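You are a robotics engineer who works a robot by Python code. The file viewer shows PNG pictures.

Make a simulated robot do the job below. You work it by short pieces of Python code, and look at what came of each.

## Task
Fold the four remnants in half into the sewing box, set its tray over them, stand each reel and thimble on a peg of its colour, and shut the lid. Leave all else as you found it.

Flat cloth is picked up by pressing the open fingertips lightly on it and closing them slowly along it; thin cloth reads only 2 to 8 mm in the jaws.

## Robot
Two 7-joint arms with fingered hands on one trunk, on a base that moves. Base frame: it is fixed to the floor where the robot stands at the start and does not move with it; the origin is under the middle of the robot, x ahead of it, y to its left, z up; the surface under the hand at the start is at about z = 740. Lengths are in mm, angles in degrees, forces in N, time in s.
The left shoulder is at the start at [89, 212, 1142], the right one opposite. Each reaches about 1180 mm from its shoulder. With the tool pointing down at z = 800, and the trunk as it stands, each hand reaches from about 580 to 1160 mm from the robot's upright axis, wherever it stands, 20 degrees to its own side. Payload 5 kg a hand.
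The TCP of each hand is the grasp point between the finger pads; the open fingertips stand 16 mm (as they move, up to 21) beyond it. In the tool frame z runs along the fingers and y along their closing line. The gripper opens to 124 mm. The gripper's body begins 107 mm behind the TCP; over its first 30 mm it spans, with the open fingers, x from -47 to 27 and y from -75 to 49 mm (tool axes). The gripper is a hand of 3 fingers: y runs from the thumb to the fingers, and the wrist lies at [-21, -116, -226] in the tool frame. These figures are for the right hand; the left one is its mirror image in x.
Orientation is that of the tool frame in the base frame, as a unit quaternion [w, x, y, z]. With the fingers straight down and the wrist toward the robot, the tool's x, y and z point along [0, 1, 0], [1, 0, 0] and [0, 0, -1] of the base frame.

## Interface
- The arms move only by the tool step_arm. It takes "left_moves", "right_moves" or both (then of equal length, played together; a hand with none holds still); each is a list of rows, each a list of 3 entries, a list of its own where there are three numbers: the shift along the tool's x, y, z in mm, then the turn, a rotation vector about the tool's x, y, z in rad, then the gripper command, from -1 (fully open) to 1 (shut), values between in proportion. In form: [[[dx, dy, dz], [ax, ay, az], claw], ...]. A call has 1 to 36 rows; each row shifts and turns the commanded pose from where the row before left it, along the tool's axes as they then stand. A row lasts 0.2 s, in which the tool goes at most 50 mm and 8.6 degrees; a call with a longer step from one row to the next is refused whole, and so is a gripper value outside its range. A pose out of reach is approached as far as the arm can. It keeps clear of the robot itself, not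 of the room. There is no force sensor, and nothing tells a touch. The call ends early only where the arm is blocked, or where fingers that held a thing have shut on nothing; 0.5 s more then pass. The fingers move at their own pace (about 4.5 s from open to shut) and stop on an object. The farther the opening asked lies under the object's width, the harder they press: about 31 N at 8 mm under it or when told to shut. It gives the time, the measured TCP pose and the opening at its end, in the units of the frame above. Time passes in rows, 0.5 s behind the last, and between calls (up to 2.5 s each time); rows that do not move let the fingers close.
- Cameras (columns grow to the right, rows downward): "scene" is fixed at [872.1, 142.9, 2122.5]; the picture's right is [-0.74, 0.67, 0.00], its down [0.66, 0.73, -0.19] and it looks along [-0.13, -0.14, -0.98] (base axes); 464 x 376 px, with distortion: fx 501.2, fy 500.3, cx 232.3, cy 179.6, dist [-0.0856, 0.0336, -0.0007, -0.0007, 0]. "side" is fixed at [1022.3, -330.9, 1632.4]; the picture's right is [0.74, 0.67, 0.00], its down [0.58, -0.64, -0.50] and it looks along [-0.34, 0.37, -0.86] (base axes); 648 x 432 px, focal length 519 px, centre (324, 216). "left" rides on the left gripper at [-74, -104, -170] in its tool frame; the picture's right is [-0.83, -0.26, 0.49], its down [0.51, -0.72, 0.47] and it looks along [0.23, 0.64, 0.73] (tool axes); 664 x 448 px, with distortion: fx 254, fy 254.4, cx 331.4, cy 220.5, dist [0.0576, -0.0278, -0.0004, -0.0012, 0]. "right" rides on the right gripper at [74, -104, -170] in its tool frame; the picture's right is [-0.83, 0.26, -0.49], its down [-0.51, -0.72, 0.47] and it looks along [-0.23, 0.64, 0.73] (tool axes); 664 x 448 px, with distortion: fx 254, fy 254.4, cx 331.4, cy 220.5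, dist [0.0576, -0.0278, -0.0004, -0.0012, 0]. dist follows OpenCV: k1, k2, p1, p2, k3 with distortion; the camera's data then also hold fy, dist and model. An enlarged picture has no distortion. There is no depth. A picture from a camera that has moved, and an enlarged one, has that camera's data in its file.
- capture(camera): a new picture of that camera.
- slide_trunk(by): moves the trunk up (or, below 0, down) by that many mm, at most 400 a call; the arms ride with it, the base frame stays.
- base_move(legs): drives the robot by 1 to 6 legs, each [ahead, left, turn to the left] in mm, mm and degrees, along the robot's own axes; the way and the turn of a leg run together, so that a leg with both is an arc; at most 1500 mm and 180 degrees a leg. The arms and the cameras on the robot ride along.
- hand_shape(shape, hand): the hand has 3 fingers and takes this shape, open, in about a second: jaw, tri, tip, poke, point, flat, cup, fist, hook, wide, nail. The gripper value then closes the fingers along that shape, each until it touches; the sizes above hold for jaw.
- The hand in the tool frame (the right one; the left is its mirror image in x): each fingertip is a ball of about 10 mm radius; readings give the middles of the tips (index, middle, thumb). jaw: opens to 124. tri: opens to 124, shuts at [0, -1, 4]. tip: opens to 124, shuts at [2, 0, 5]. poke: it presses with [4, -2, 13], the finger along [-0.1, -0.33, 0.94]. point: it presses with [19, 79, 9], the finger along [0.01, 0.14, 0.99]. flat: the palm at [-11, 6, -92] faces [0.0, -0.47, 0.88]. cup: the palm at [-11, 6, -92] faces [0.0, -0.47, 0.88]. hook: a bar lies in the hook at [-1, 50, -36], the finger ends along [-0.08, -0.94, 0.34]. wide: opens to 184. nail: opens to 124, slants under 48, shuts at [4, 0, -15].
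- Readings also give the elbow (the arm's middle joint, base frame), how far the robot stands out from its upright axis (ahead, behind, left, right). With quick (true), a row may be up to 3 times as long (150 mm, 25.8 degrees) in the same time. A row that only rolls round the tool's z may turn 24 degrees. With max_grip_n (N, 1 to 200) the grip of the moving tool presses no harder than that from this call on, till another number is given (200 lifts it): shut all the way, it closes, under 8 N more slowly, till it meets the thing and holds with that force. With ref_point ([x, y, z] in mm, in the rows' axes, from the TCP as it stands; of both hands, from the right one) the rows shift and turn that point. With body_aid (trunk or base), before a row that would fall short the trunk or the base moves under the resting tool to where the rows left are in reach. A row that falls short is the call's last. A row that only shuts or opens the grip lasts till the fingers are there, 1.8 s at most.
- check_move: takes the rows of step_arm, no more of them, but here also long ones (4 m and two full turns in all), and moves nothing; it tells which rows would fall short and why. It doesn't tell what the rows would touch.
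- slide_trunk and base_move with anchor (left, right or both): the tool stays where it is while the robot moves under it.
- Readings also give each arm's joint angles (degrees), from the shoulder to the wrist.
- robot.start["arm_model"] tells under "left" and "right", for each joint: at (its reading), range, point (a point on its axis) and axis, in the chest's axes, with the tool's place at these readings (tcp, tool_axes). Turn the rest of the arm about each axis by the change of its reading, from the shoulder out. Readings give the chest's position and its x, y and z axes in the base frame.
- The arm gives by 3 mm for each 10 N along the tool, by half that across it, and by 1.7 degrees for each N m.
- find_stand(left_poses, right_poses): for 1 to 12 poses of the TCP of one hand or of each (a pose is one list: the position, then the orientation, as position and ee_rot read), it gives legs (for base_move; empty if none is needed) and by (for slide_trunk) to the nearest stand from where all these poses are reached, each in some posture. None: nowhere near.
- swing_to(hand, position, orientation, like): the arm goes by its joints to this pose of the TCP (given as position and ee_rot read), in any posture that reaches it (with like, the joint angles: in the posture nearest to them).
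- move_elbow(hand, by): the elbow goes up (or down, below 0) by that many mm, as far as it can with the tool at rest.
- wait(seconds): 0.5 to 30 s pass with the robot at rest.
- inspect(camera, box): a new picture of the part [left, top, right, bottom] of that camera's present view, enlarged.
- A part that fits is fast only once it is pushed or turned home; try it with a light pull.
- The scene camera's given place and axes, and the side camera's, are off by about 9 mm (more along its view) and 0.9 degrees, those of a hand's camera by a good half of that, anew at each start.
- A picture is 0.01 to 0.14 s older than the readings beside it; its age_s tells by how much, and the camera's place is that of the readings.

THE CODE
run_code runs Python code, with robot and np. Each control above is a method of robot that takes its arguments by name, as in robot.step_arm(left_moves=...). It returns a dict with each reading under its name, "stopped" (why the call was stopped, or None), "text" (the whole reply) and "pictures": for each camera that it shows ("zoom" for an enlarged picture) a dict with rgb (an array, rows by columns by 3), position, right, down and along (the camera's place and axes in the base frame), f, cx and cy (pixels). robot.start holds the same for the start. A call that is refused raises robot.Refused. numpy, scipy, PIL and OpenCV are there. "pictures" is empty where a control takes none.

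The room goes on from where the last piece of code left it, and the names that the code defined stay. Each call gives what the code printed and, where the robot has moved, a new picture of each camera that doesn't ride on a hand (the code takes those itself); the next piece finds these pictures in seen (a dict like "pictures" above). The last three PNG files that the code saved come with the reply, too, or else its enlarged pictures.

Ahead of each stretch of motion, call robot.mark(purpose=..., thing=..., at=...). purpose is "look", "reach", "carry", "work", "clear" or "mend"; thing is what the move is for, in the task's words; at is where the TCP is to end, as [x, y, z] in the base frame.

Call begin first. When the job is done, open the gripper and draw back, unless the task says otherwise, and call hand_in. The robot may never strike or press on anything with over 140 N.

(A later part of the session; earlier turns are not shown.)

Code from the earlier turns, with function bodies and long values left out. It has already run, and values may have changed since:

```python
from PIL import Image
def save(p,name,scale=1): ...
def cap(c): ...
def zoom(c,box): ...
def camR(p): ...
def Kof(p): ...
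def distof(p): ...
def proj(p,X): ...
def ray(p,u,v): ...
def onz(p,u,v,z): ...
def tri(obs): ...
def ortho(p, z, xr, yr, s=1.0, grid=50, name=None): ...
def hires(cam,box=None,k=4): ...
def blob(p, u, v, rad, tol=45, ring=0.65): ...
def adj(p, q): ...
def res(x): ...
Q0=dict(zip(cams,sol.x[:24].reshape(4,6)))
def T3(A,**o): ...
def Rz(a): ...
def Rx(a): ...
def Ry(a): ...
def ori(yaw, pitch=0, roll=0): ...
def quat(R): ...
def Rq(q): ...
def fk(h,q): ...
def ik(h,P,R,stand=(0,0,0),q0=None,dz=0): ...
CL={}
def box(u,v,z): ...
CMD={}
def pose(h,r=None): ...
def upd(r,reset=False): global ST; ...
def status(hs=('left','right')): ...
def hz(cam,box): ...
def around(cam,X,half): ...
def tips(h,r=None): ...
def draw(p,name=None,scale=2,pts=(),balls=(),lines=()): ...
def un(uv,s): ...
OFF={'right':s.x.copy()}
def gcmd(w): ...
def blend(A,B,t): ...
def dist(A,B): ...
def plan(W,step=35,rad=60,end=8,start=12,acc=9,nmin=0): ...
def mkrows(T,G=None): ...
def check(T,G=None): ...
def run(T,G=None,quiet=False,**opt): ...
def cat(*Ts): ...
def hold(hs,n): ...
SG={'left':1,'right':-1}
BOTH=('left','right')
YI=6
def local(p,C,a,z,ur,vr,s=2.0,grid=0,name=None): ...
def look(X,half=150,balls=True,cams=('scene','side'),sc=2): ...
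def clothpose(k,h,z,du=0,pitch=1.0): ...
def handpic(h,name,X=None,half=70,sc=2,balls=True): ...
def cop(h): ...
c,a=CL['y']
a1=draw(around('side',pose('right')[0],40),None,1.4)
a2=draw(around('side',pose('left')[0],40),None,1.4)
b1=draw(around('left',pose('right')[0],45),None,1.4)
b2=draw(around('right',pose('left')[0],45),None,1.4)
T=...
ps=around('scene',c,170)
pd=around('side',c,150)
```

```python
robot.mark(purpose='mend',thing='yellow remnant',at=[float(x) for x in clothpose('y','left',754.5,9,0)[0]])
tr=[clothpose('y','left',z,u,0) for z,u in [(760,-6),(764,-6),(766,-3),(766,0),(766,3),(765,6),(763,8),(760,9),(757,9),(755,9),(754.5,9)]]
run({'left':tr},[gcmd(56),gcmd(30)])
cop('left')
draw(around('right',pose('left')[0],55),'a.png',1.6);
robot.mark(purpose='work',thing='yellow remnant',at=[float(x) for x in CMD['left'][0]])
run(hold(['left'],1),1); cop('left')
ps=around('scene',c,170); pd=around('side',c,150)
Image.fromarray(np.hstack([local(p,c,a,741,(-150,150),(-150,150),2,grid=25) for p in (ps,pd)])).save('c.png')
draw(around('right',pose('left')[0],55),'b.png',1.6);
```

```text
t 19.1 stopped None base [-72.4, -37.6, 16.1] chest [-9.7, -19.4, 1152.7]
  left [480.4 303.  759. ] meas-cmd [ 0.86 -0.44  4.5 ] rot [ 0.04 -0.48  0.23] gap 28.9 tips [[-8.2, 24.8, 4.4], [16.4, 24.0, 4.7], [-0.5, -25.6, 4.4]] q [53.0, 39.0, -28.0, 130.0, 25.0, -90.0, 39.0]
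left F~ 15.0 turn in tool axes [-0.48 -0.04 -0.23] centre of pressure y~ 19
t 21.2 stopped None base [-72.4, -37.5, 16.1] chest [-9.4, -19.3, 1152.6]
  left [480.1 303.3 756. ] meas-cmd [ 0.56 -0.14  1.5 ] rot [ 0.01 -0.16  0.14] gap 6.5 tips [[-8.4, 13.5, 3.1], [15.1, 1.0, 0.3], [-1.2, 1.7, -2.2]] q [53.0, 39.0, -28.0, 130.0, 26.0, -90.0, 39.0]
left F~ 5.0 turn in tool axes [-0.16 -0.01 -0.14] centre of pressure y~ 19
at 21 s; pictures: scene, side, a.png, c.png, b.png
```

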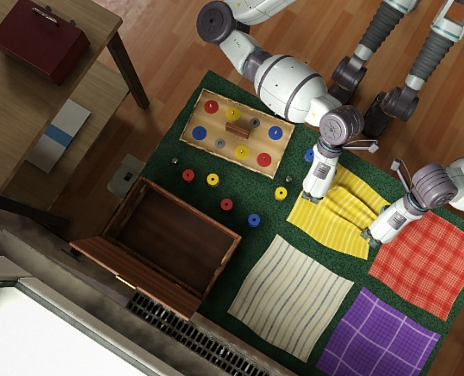

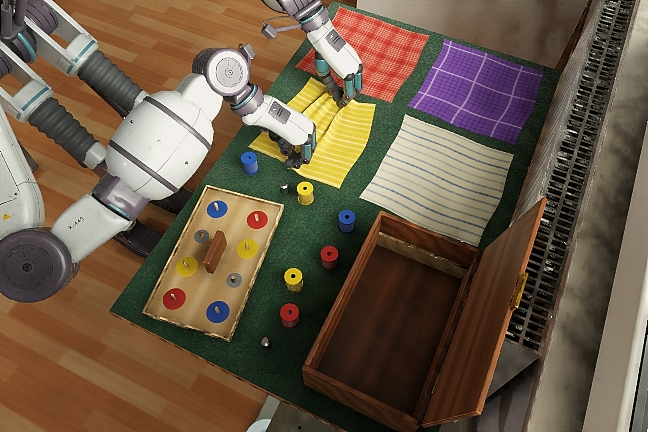

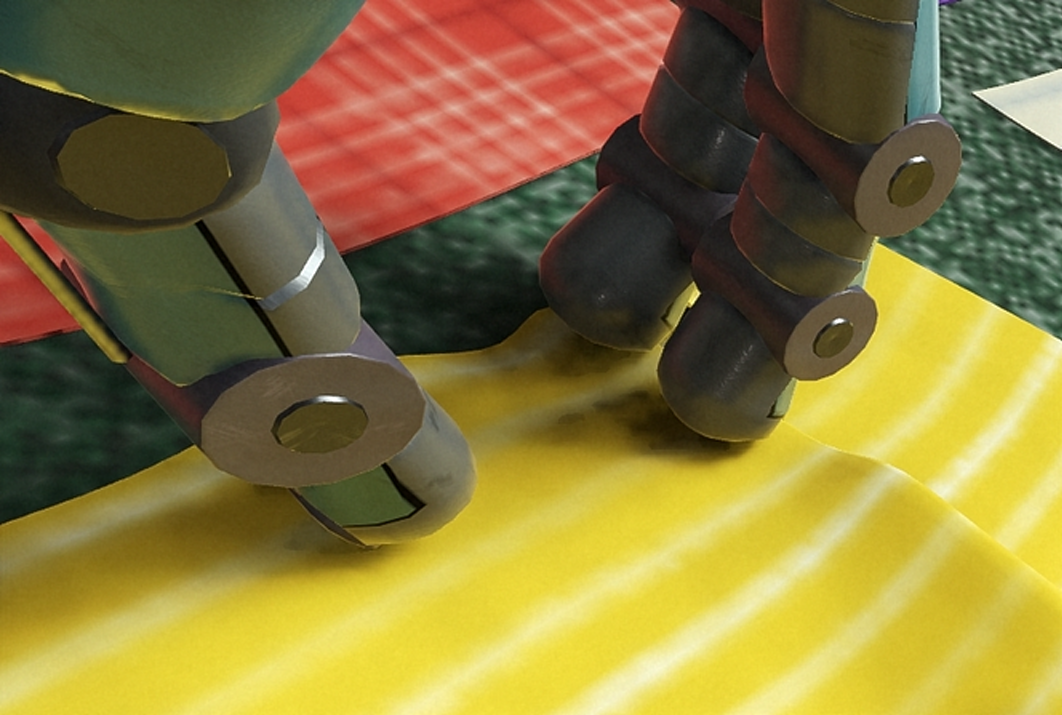

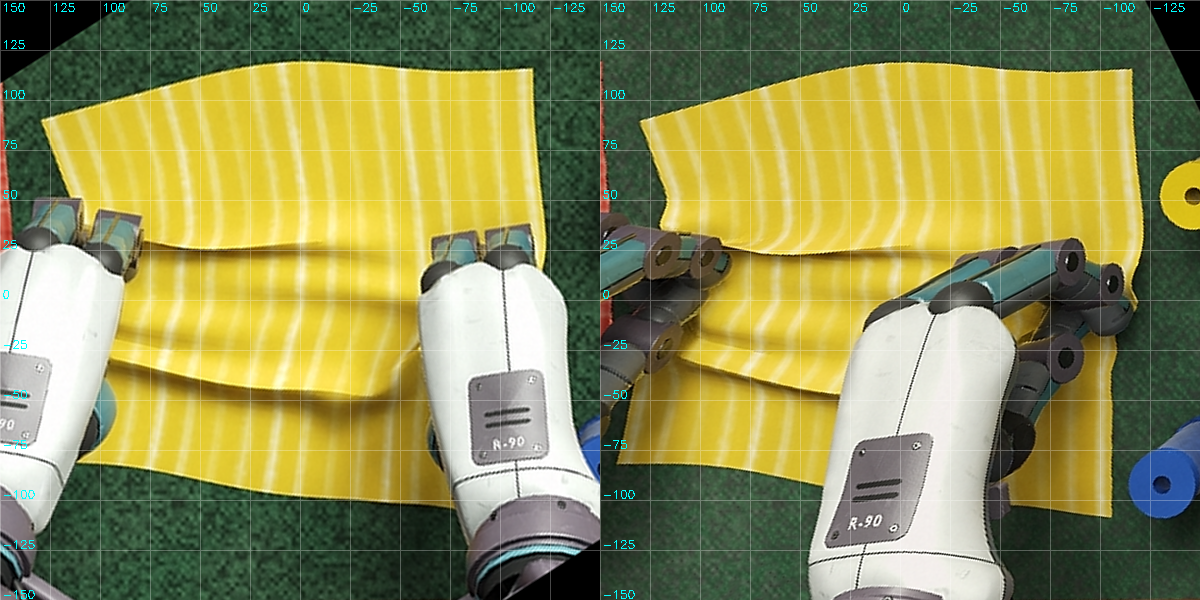

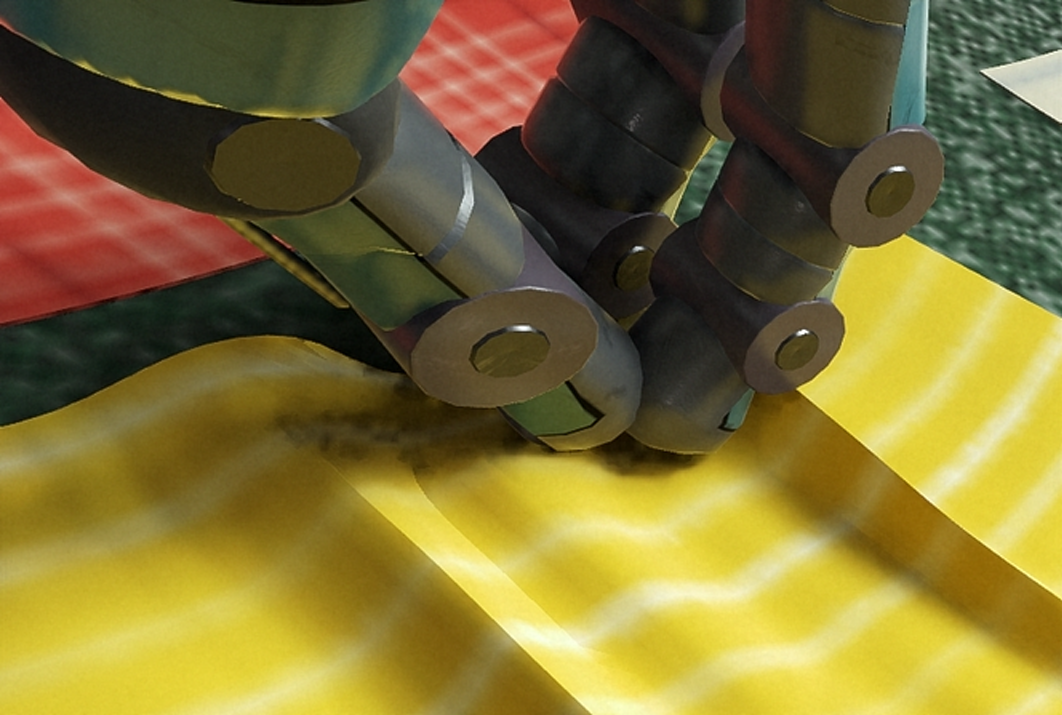

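```python
W={h:[clothpose('y',h,800,u,0),clothpose('y',h,905,10,0)] for h,u in (('left',9),('right',3))}
robot.mark(purpose='work',thing='yellow remnant',at=[float(x) for x in W['right'][-1][0]])
run(plan(W,step=18,start=6,acc=4,rad=30),1)
X=CL['y'][0]+[0,0,100]
draw(around('side',X,150),'a.png',2); draw(around('scene',X,150),'b.png',2.4)
Image.fromarray(np.vstack([draw(adj(cap(h),Q0[h]),None,1.5) for h in BOTH])).save('c.png')
```

```text
STOPPED clock: 22.8
left_position: [479.3, 303.3, 826.1]
left_ee_rot: [0.0, 0.642, 0.767, 0.0]
left_finger_gap: 0.0
left_shape: jaw
left_fingertips: [[-9.0, 14.5, 3.5], [14.8, -2.5, -0.3], [-1.9, 2.5, -0.6]]
left_joint angles: [59.3, 38.9, -26.3, 132.5, 31.1, -98.4, 39.4]
left_elbow: [58.0, 519.9, 811.9]
right_position: [528.5, 119.8, 824.8]
right_ee_rot: [0.0, 0.559, 0.829, 0.004]
right_finger_gap: 0.0
right_shape: jaw
right_fingertips: [[8.6, 8.2, 5.6], [-16.0, 5.6, 5.4], [-0.2, -8.3, 5.0]]
right_joint angles: [83.8, 33.9, -60.4, 128.9, 30.1, -99.5, 65.1]
right_elbow: [449.8, -358.0, 891.0]
left joints allow a turn about the tool's z of: [240.0, -30.0]
right joints allow a turn about the tool's z of: [90.0, -250.0]
trunk travel left (down, up): [-333.0, 230.0]
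robot x, y, heading: [-72.4, -37.5, 16.1]
stands out: [690.0, 290.0, 590.0, 540.0]
chest position: [-9.0, -18.8, 1152.7]
chest axes: [[0.8027, 0.2301, -0.5502], [-0.2756, 0.9613, -0.0001], [0.5288, 0.1517, 0.835]]
stopped in row 6 (right hand): the held thing left the tool; the commanded pose is now the measured one
t 22.8 stopped stopped in row 6 (right hand): the held thing left the tool; the commanded pose is now the measured one base [-72.4, -37.5, 16.1] chest [-9.0, -18.8, 1152.7]
  left [479.3 303.3 826.1] meas-cmd [0. 0. 0.] rot [0. 0. 0.] gap 0.0 tips [[-9.0, 14.5, 3.5], [14.8, -2.5, -0.3], [-1.9, 2.5, -0.6]] q [59.0, 39.0, -26.0, 132.0, 31.0, -98.0, 39.0]
  right [528.5 119.8 824.8] meas-cmd [0. 0. 0.] rot [0. 0. 0.] gap 0.0 tips [[8.6, 8.2, 5.6], [-16.0, 5.6, 5.4], [-0.2, -8.3, 5.0]] q [84.0, 34.0, -60.0, 129.0, 30.0, -100.0, 65.0]
at 23 s; pictures: scene, side, a.png, b.png, c.png
```

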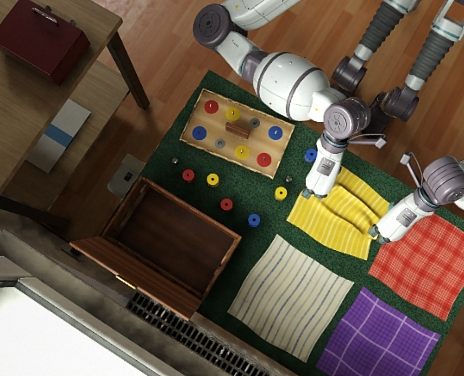

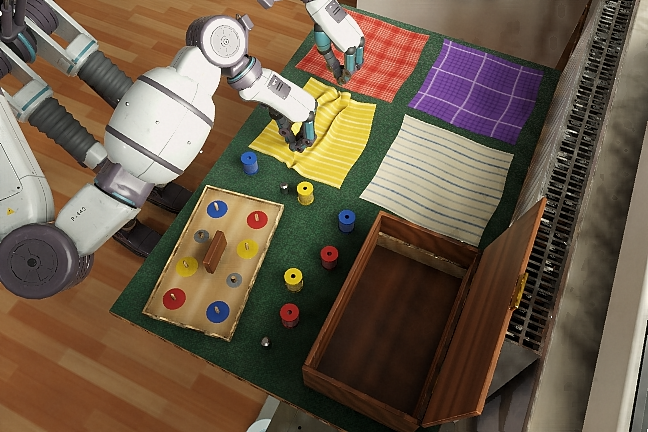

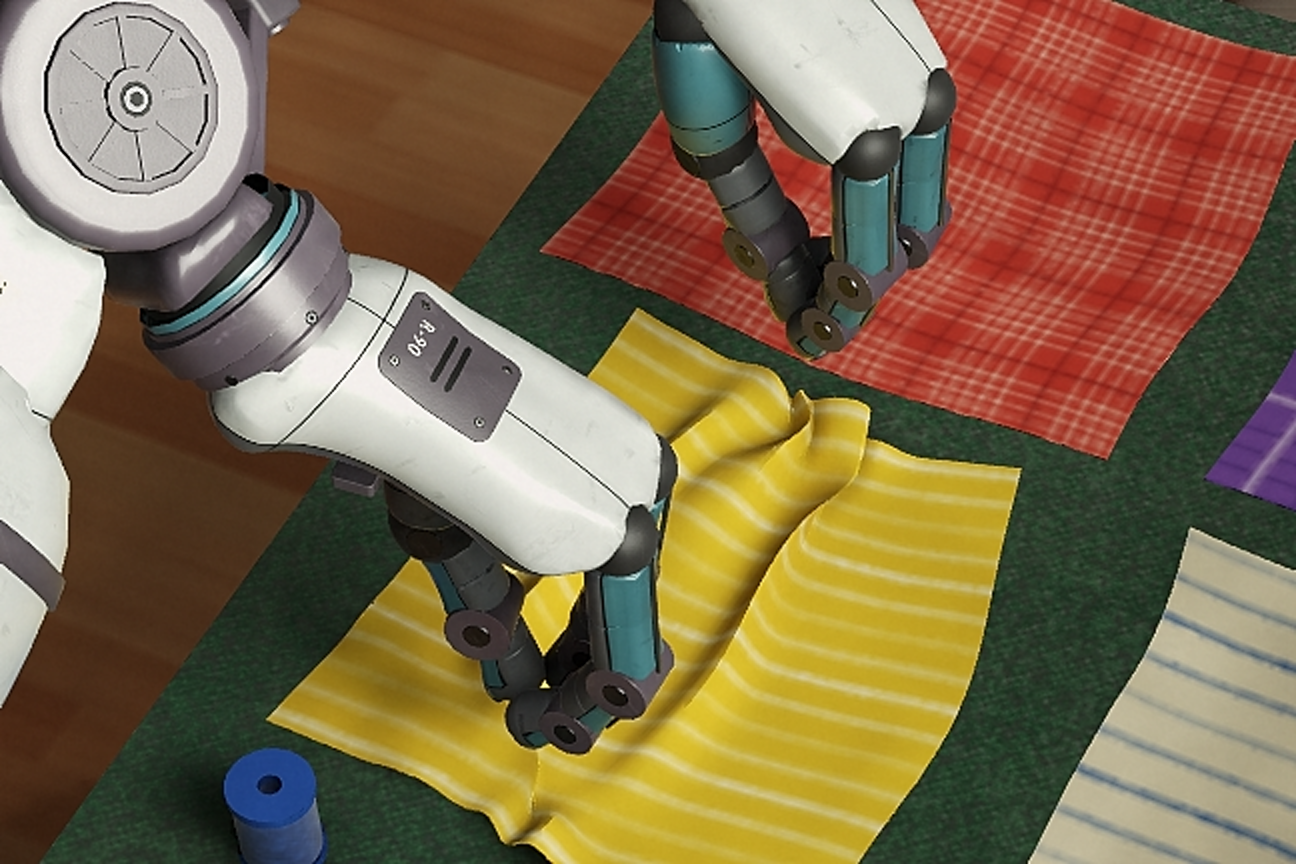

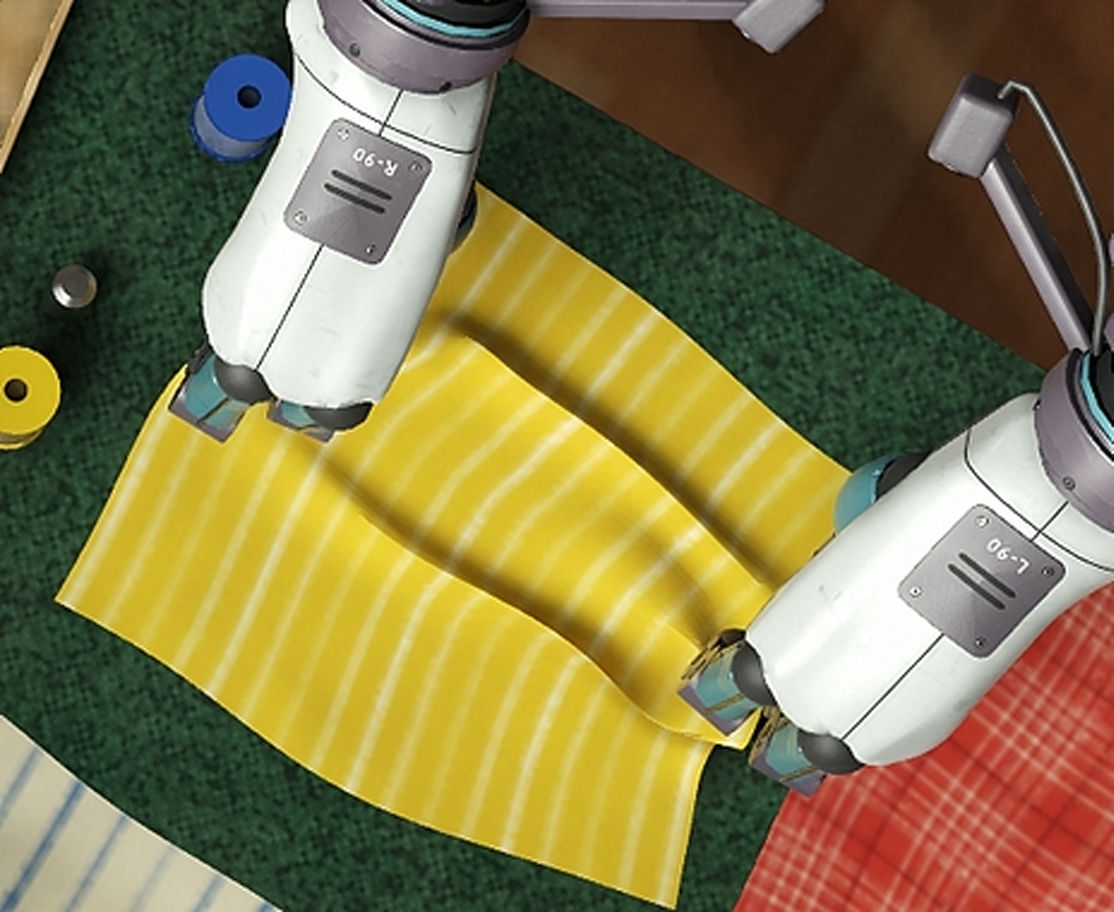

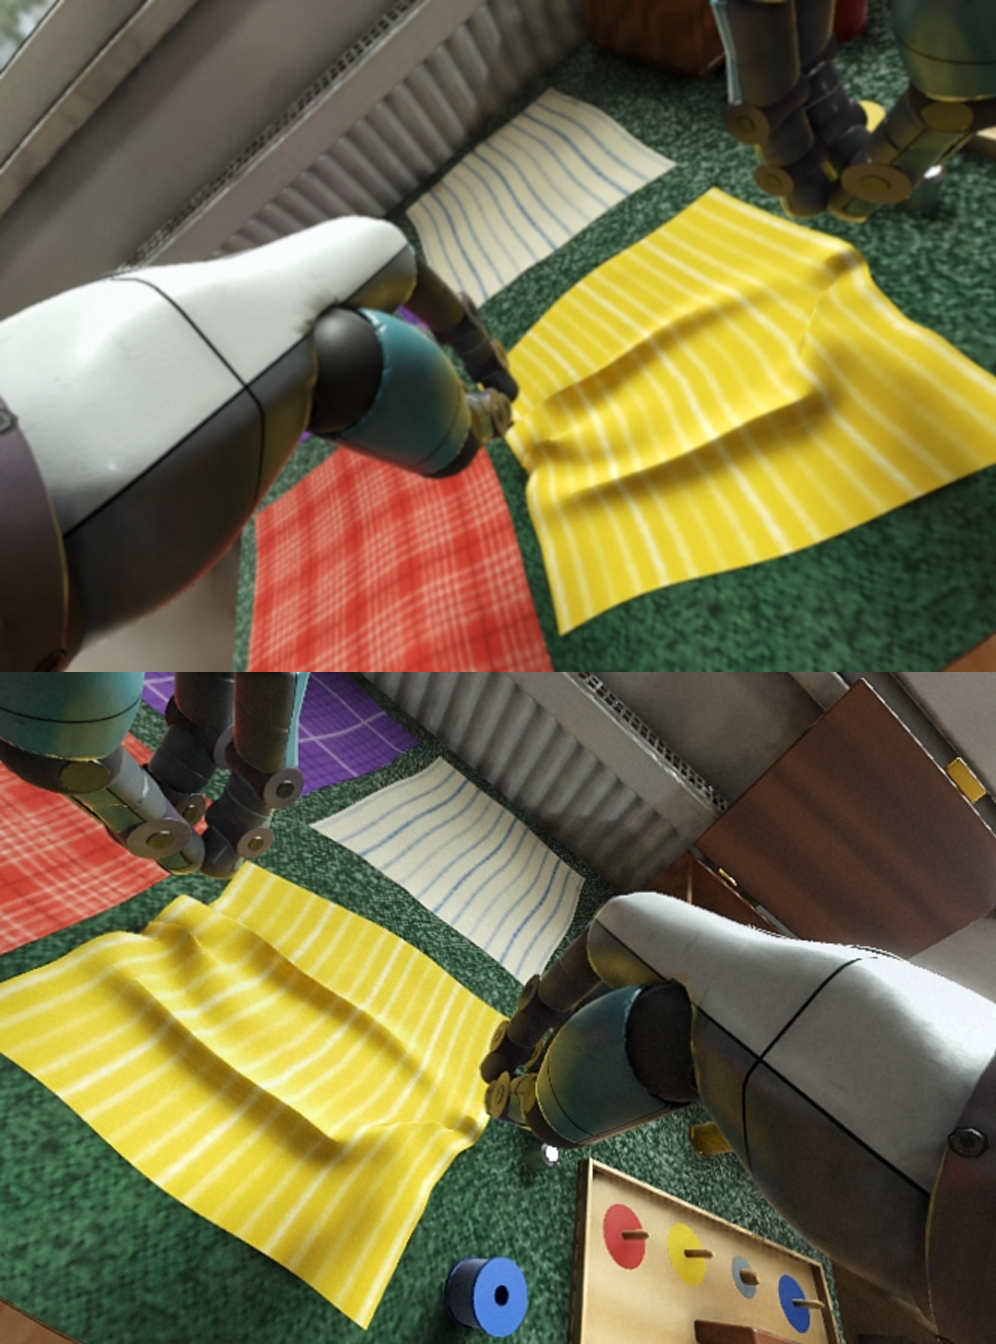

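```python
c,a=CL['y']
draw(around('side',c+Rz(a)@[10,95,10],55),'a.png',2)
draw(around('right',c+Rz(a)@[10,85,10],60),'b.png',2)
draw(around('left',c+Rz(a)@[-10,-75,10],65),'c.png',2);
```

```text
at 23 s; pictures: a.png, b.png, c.png
```

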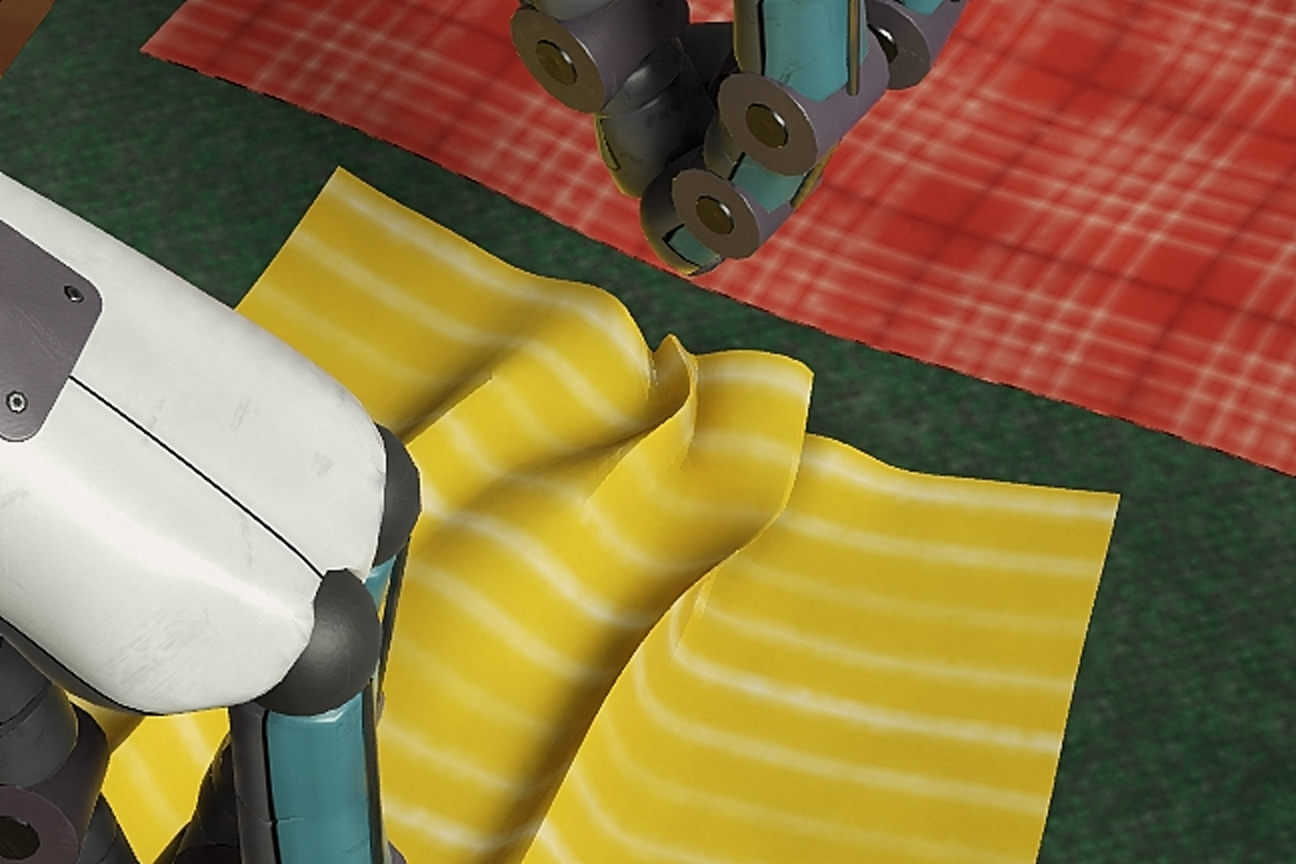

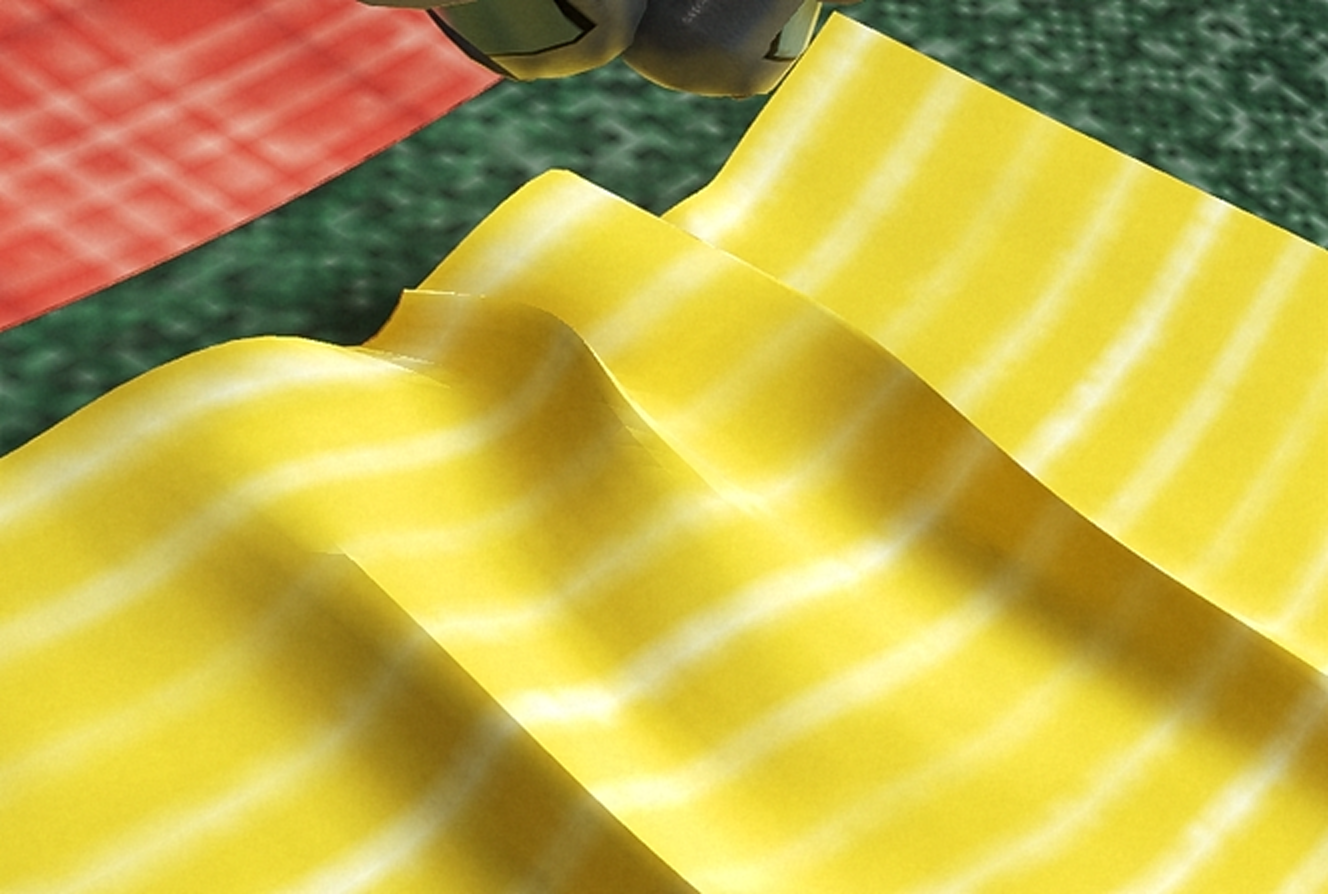

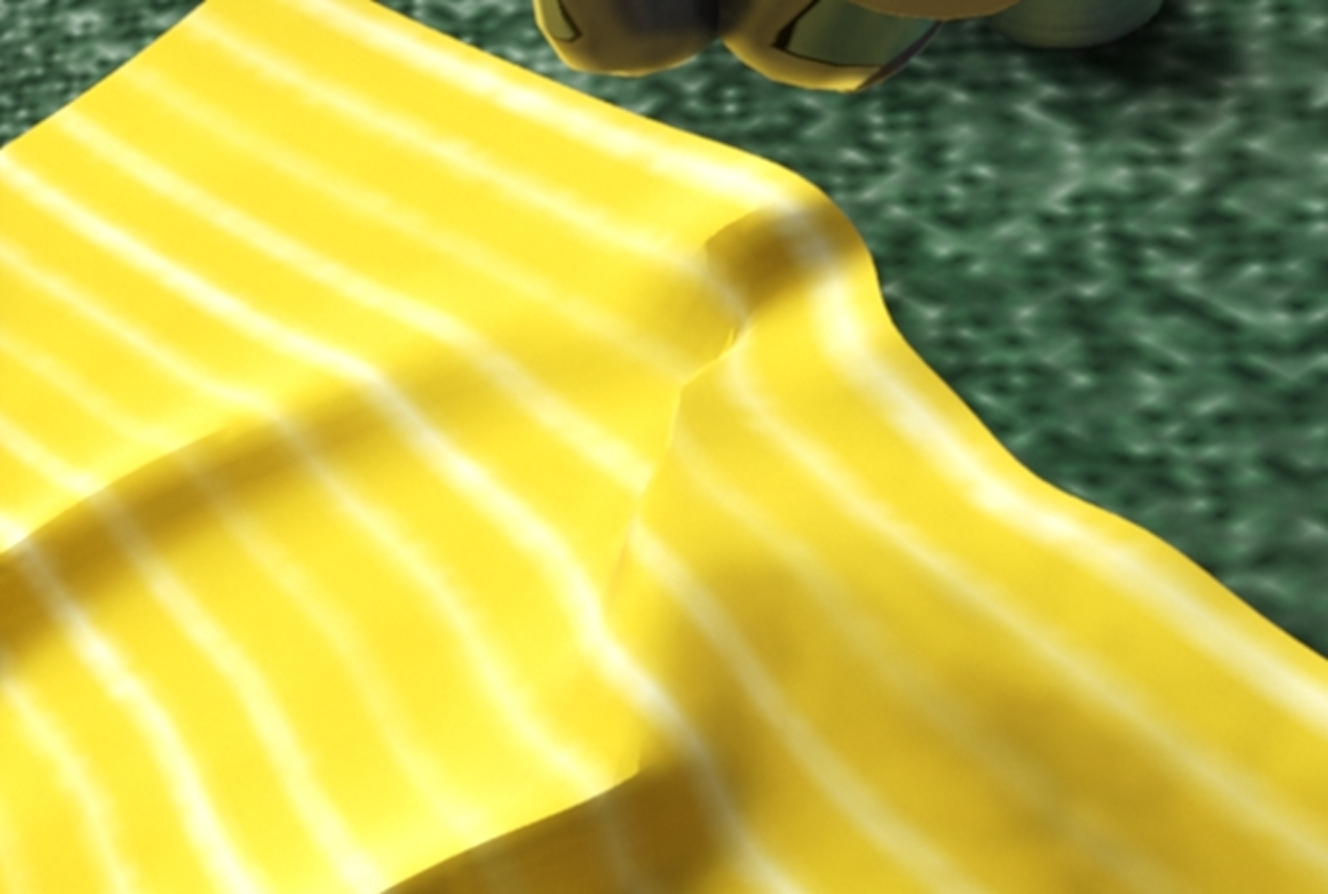

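```python
def cp(k,h,u,v,z,pitch=0.,rot=0.,yi=YI):
    c,a=CL[k]; p=c+Rz(a)@[u,v,0]; p[2]=z; o=OFF[h].copy(); o[2]=0
    return p-o,ori(a+rot-SG[h]*yi,pitch)
U={'left':(73,98,62,756.8),'right':(86,-95,28,757.3)}
T1=plan({h:[cp('y',h,u,v,800),cp('y',h,u,v,z)] for h,(u,v,d,z) in U.items()},step=22,rad=30,end=4)
robot.mark(purpose='mend',thing='yellow remnant',at=[float(x) for x in T1['right'][-1][0]])
run(T1,gcmd(12)); cop('left'); cop('right')
T2=plan({h:[cp('y',h,u+d,v,z)] for h,(u,v,d,z) in U.items()},step=10,start=5,end=4,acc=4)
robot.mark(purpose='mend',thing='yellow remnant',at=[float(x) for x in T2['right'][-1][0]])
run(T2); cop('left'); cop('right')
def clothview(k,name='a.png',R=170,cams=('scene','side'),z=741):
    c,a=CL[k]; ps=[around(n,c,R*1.1) if n in('scene','side') else adj(cap(n),Q0[n]) for n in cams]
    Image.fromarray(np.hstack([local(p,c,a,z,(-R,R),(-R,R),2,grid=25) for p in ps])).save(name); return ps
clothview('y');
```

```text
t 25.0 stopped None base [-72.4, -37.6, 16.1] chest [-9.5, -19.2, 1152.4]
  left [541.3 321.8 758.7] meas-cmd [ 0.51 -0.25  1.9 ] rot [ 0.01 -0.16  0.14] gap 13.5 tips [[-8.9, 15.6, 4.7], [15.5, 15.4, 5.5], [-0.9, -16.5, 2.8]] q [59.0, 36.0, -29.0, 121.0, 27.0, -88.0, 35.0]
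  right [605.8 143.3 759.4] meas-cmd [ 0.22 -0.27  2.1 ] rot [ 0.28 -0.19 -0.08] gap 14.0 tips [[9.3, 16.0, 5.1], [-15.5, 16.4, 5.0], [0.5, -16.3, 3.5]] q [82.0, 32.0, -62.0, 115.0, 27.0, -88.0, 60.0]
left F~ 6.3 turn in tool axes [-0.16 -0.01 -0.14] centre of pressure y~ 15
right F~ 7.0 turn in tool axes [-0.28  0.19  0.08] centre of pressure y~ 24
t 27.2 stopped None base [-72.4, -37.6, 16.1] chest [-9.8, -19.3, 1152.5]
  left [599.5 338.3 759. ] meas-cmd [-0.89 -0.84  2.2 ] rot [-0.01  0.16 -0.02] gap 11.7 tips [[-7.8, 15.1, 5.2], [15.5, 15.4, 5.5], [-0.4, -17.1, 4.0]] q [64.0, 33.0, -30.0, 112.0, 28.0, -86.0, 31.0]
  right [631.1 151.9 759.6] meas-cmd [-1.39  0.61  2.3 ] rot [ 0.35 -0.1   0.17] gap 13.3 tips [[8.5, 15.9, 4.2], [-15.5, 16.4, 5.0], [0.5, -16.3, 3.5]] q [84.0, 31.0, -62.0, 111.0, 28.0, -86.0, 58.0]
left F~ 7.3 turn in tool axes [0.16 0.01 0.02] centre of pressure y~ -13
right F~ 7.7 turn in tool axes [-0.22  0.29 -0.17] centre of pressure y~ 17
at 27 s; pictures: scene, side, a.png
```

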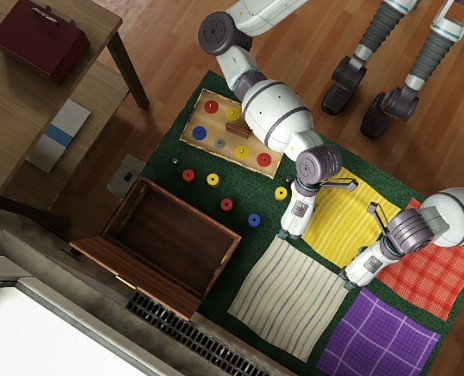

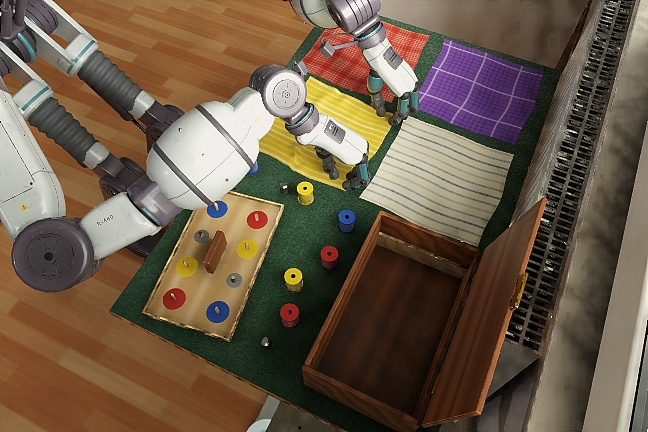

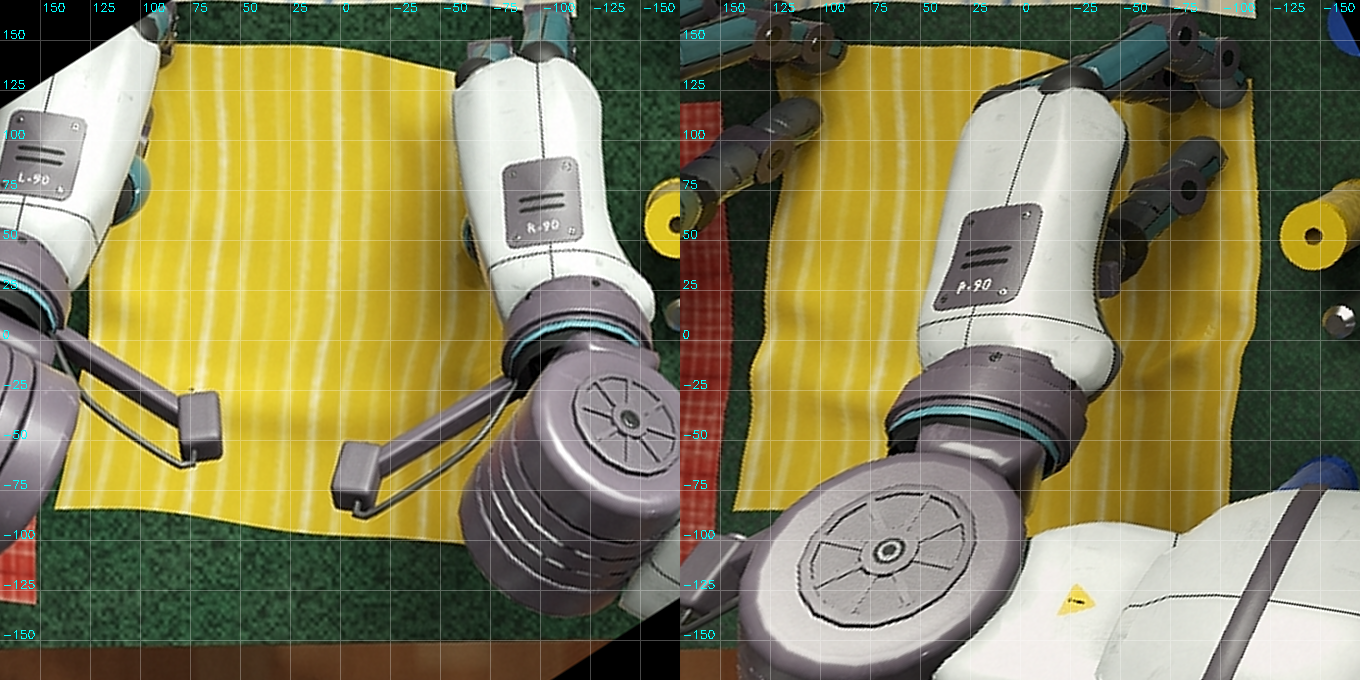

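```python
c,a=CL['y']; CL['y']=(c+Rz(a)@[22,10,0],a-5.2)
ZC={'left':758.7,'right':759.3}
T=plan({h:[(CMD[h][0]+[0,0,30],CMD[h][1]),cp('y',h,0,SG[h]*95,790),cp('y',h,0,SG[h]*95,ZC[h]-3.2,0.2)] for h in BOTH},step=14,rad=20,end=3,acc=5,nmin=16)
robot.mark(purpose='reach',thing='yellow remnant',at=[float(x) for x in T['right'][-1][0]])
check(T)
run(T,[gcmd(12),gcmd(12),gcmd(84)]); cop('left'); cop('right')
clothview('y');
```

```text
16 rows: every row is in reach
left fingertips at the last pose, as now bent (base frame): [[514.0, 310.0, 750.0], [512.0, 334.0, 750.0], [481.0, 315.0, 751.0]]
right fingertips at the last pose, as now bent (base frame): [[545.0, 146.0, 752.0], [552.0, 124.0, 752.0], [516.0, 129.0, 754.0]]
t 30.9 stopped None base [-72.4, -37.6, 16.1] chest [-9.5, -19.2, 1152.7]
  left [498.3 316.7 757.6] meas-cmd [ 0.08 -0.02  2.1 ] rot [ 0.17 -0.28  0.14] gap 81.4 tips [[-8.5, 51.6, 4.7], [16.1, 52.3, 3.3], [0.3, -52.2, 3.8]] q [54.0, 40.0, -27.0, 126.0, 30.0, -86.0, 32.0]
  right [532.8 133.8 758.7] meas-cmd [-0.12  0.26  2.6 ] rot [ 0.17 -0.27  0.13] gap 82.4 tips [[8.0, 52.3, 4.4], [-15.2, 52.1, 4.0], [0.0, -52.3, 3.5]] q [79.0, 32.0, -64.0, 124.0, 22.0, -98.0, 69.0]
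left F~ 7.0 turn in tool axes [-0.29  0.14 -0.14] centre of pressure y~ 25
right F~ 8.7 turn in tool axes [-0.3   0.09 -0.13] centre of pressure y~ 21
at 31 s; pictures: scene, side, a.png
```

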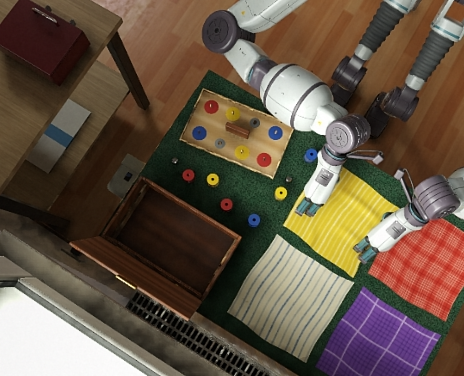

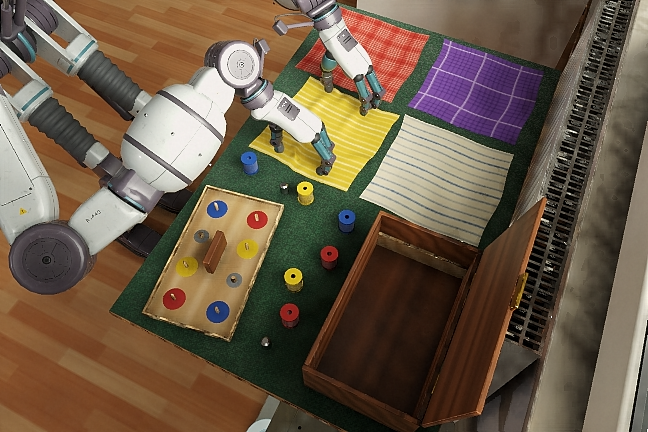

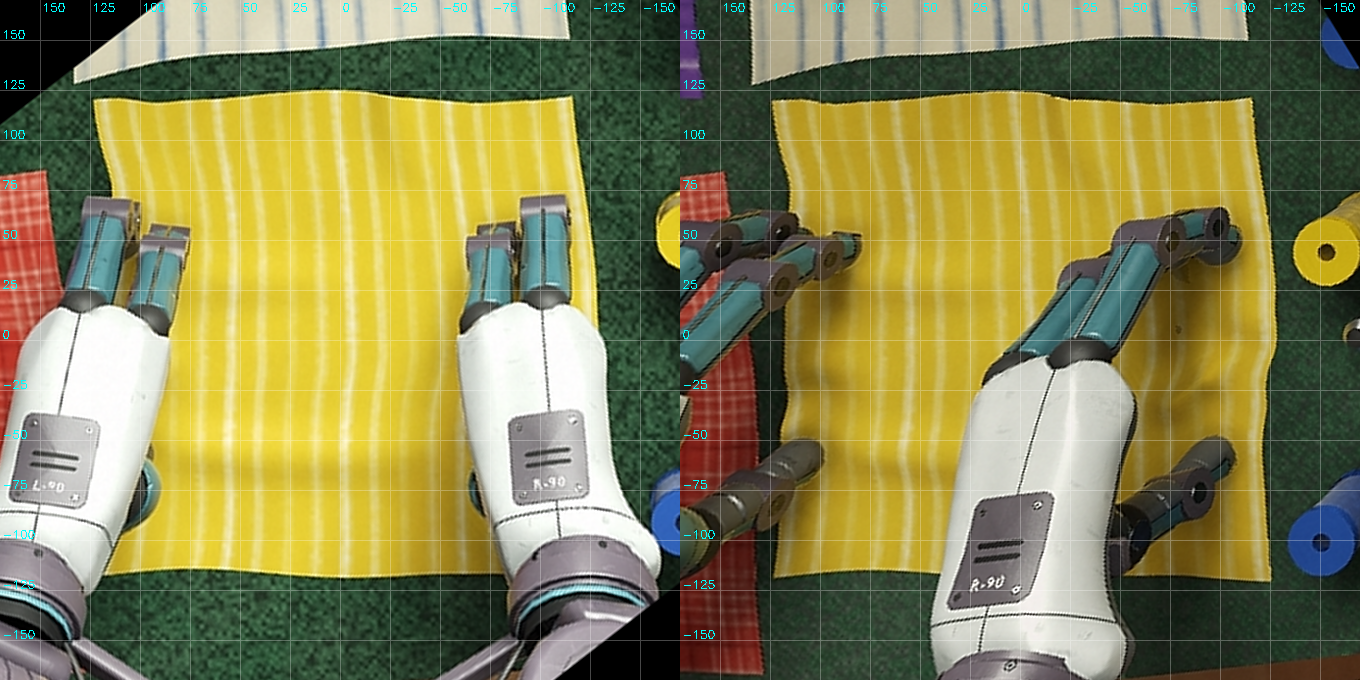

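```python
robot.mark(purpose='work',thing='yellow remnant',at=[float(x) for x in CMD['right'][0]])
run(hold(BOTH,2),1); cop('left'); cop('right')
clothview('y');
def pinchview(name='b.png'):
    b1=draw(around('left',pose('right')[0],60),None,1.4); b2=draw(around('right',pose('left')[0],60),None,1.4)
    Image.fromarray(np.vstack([b1,b2])).save(name)
pinchview()
a1=draw(around('side',pose('right')[0],50),None,1.4); a2=draw(around('side',pose('left')[0],50),None,1.4)
Image.fromarray(np.vstack([a1,a2])).save('c.png')
```

```text
t 36.0 stopped None base [-72.4, -37.6, 16.1] chest [-9.5, -19.3, 1152.6]
  left [498.  316.3 756.8] meas-cmd [-0.22 -0.42  1.3 ] rot [ 0.16 -0.12  0.14] gap 4.9 tips [[-7.9, 12.9, 2.5], [16.2, -2.6, 3.2], [-2.4, -5.8, 0.5]] q [54.0, 40.0, -27.0, 126.0, 30.0, -86.0, 32.0]
  right [533.1 133.8 759.7] meas-cmd [0.18 0.26 3.6 ] rot [0.13 0.05 0.03] gap 3.9 tips [[7.8, 14.0, 2.1], [-14.2, 3.5, 5.1], [3.5, -4.7, 1.4]] q [80.0, 32.0, -64.0, 124.0, 22.0, -98.0, 69.0]
left F~ 4.3 turn in tool axes [-0.13  0.15 -0.14] centre of pressure y~ 18
right F~ 12.0 turn in tool axes [ 0.02  0.14 -0.03] centre of pressure y~ -1
at 36 s; pictures: scene, side, a.png, b.png, c.png
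```

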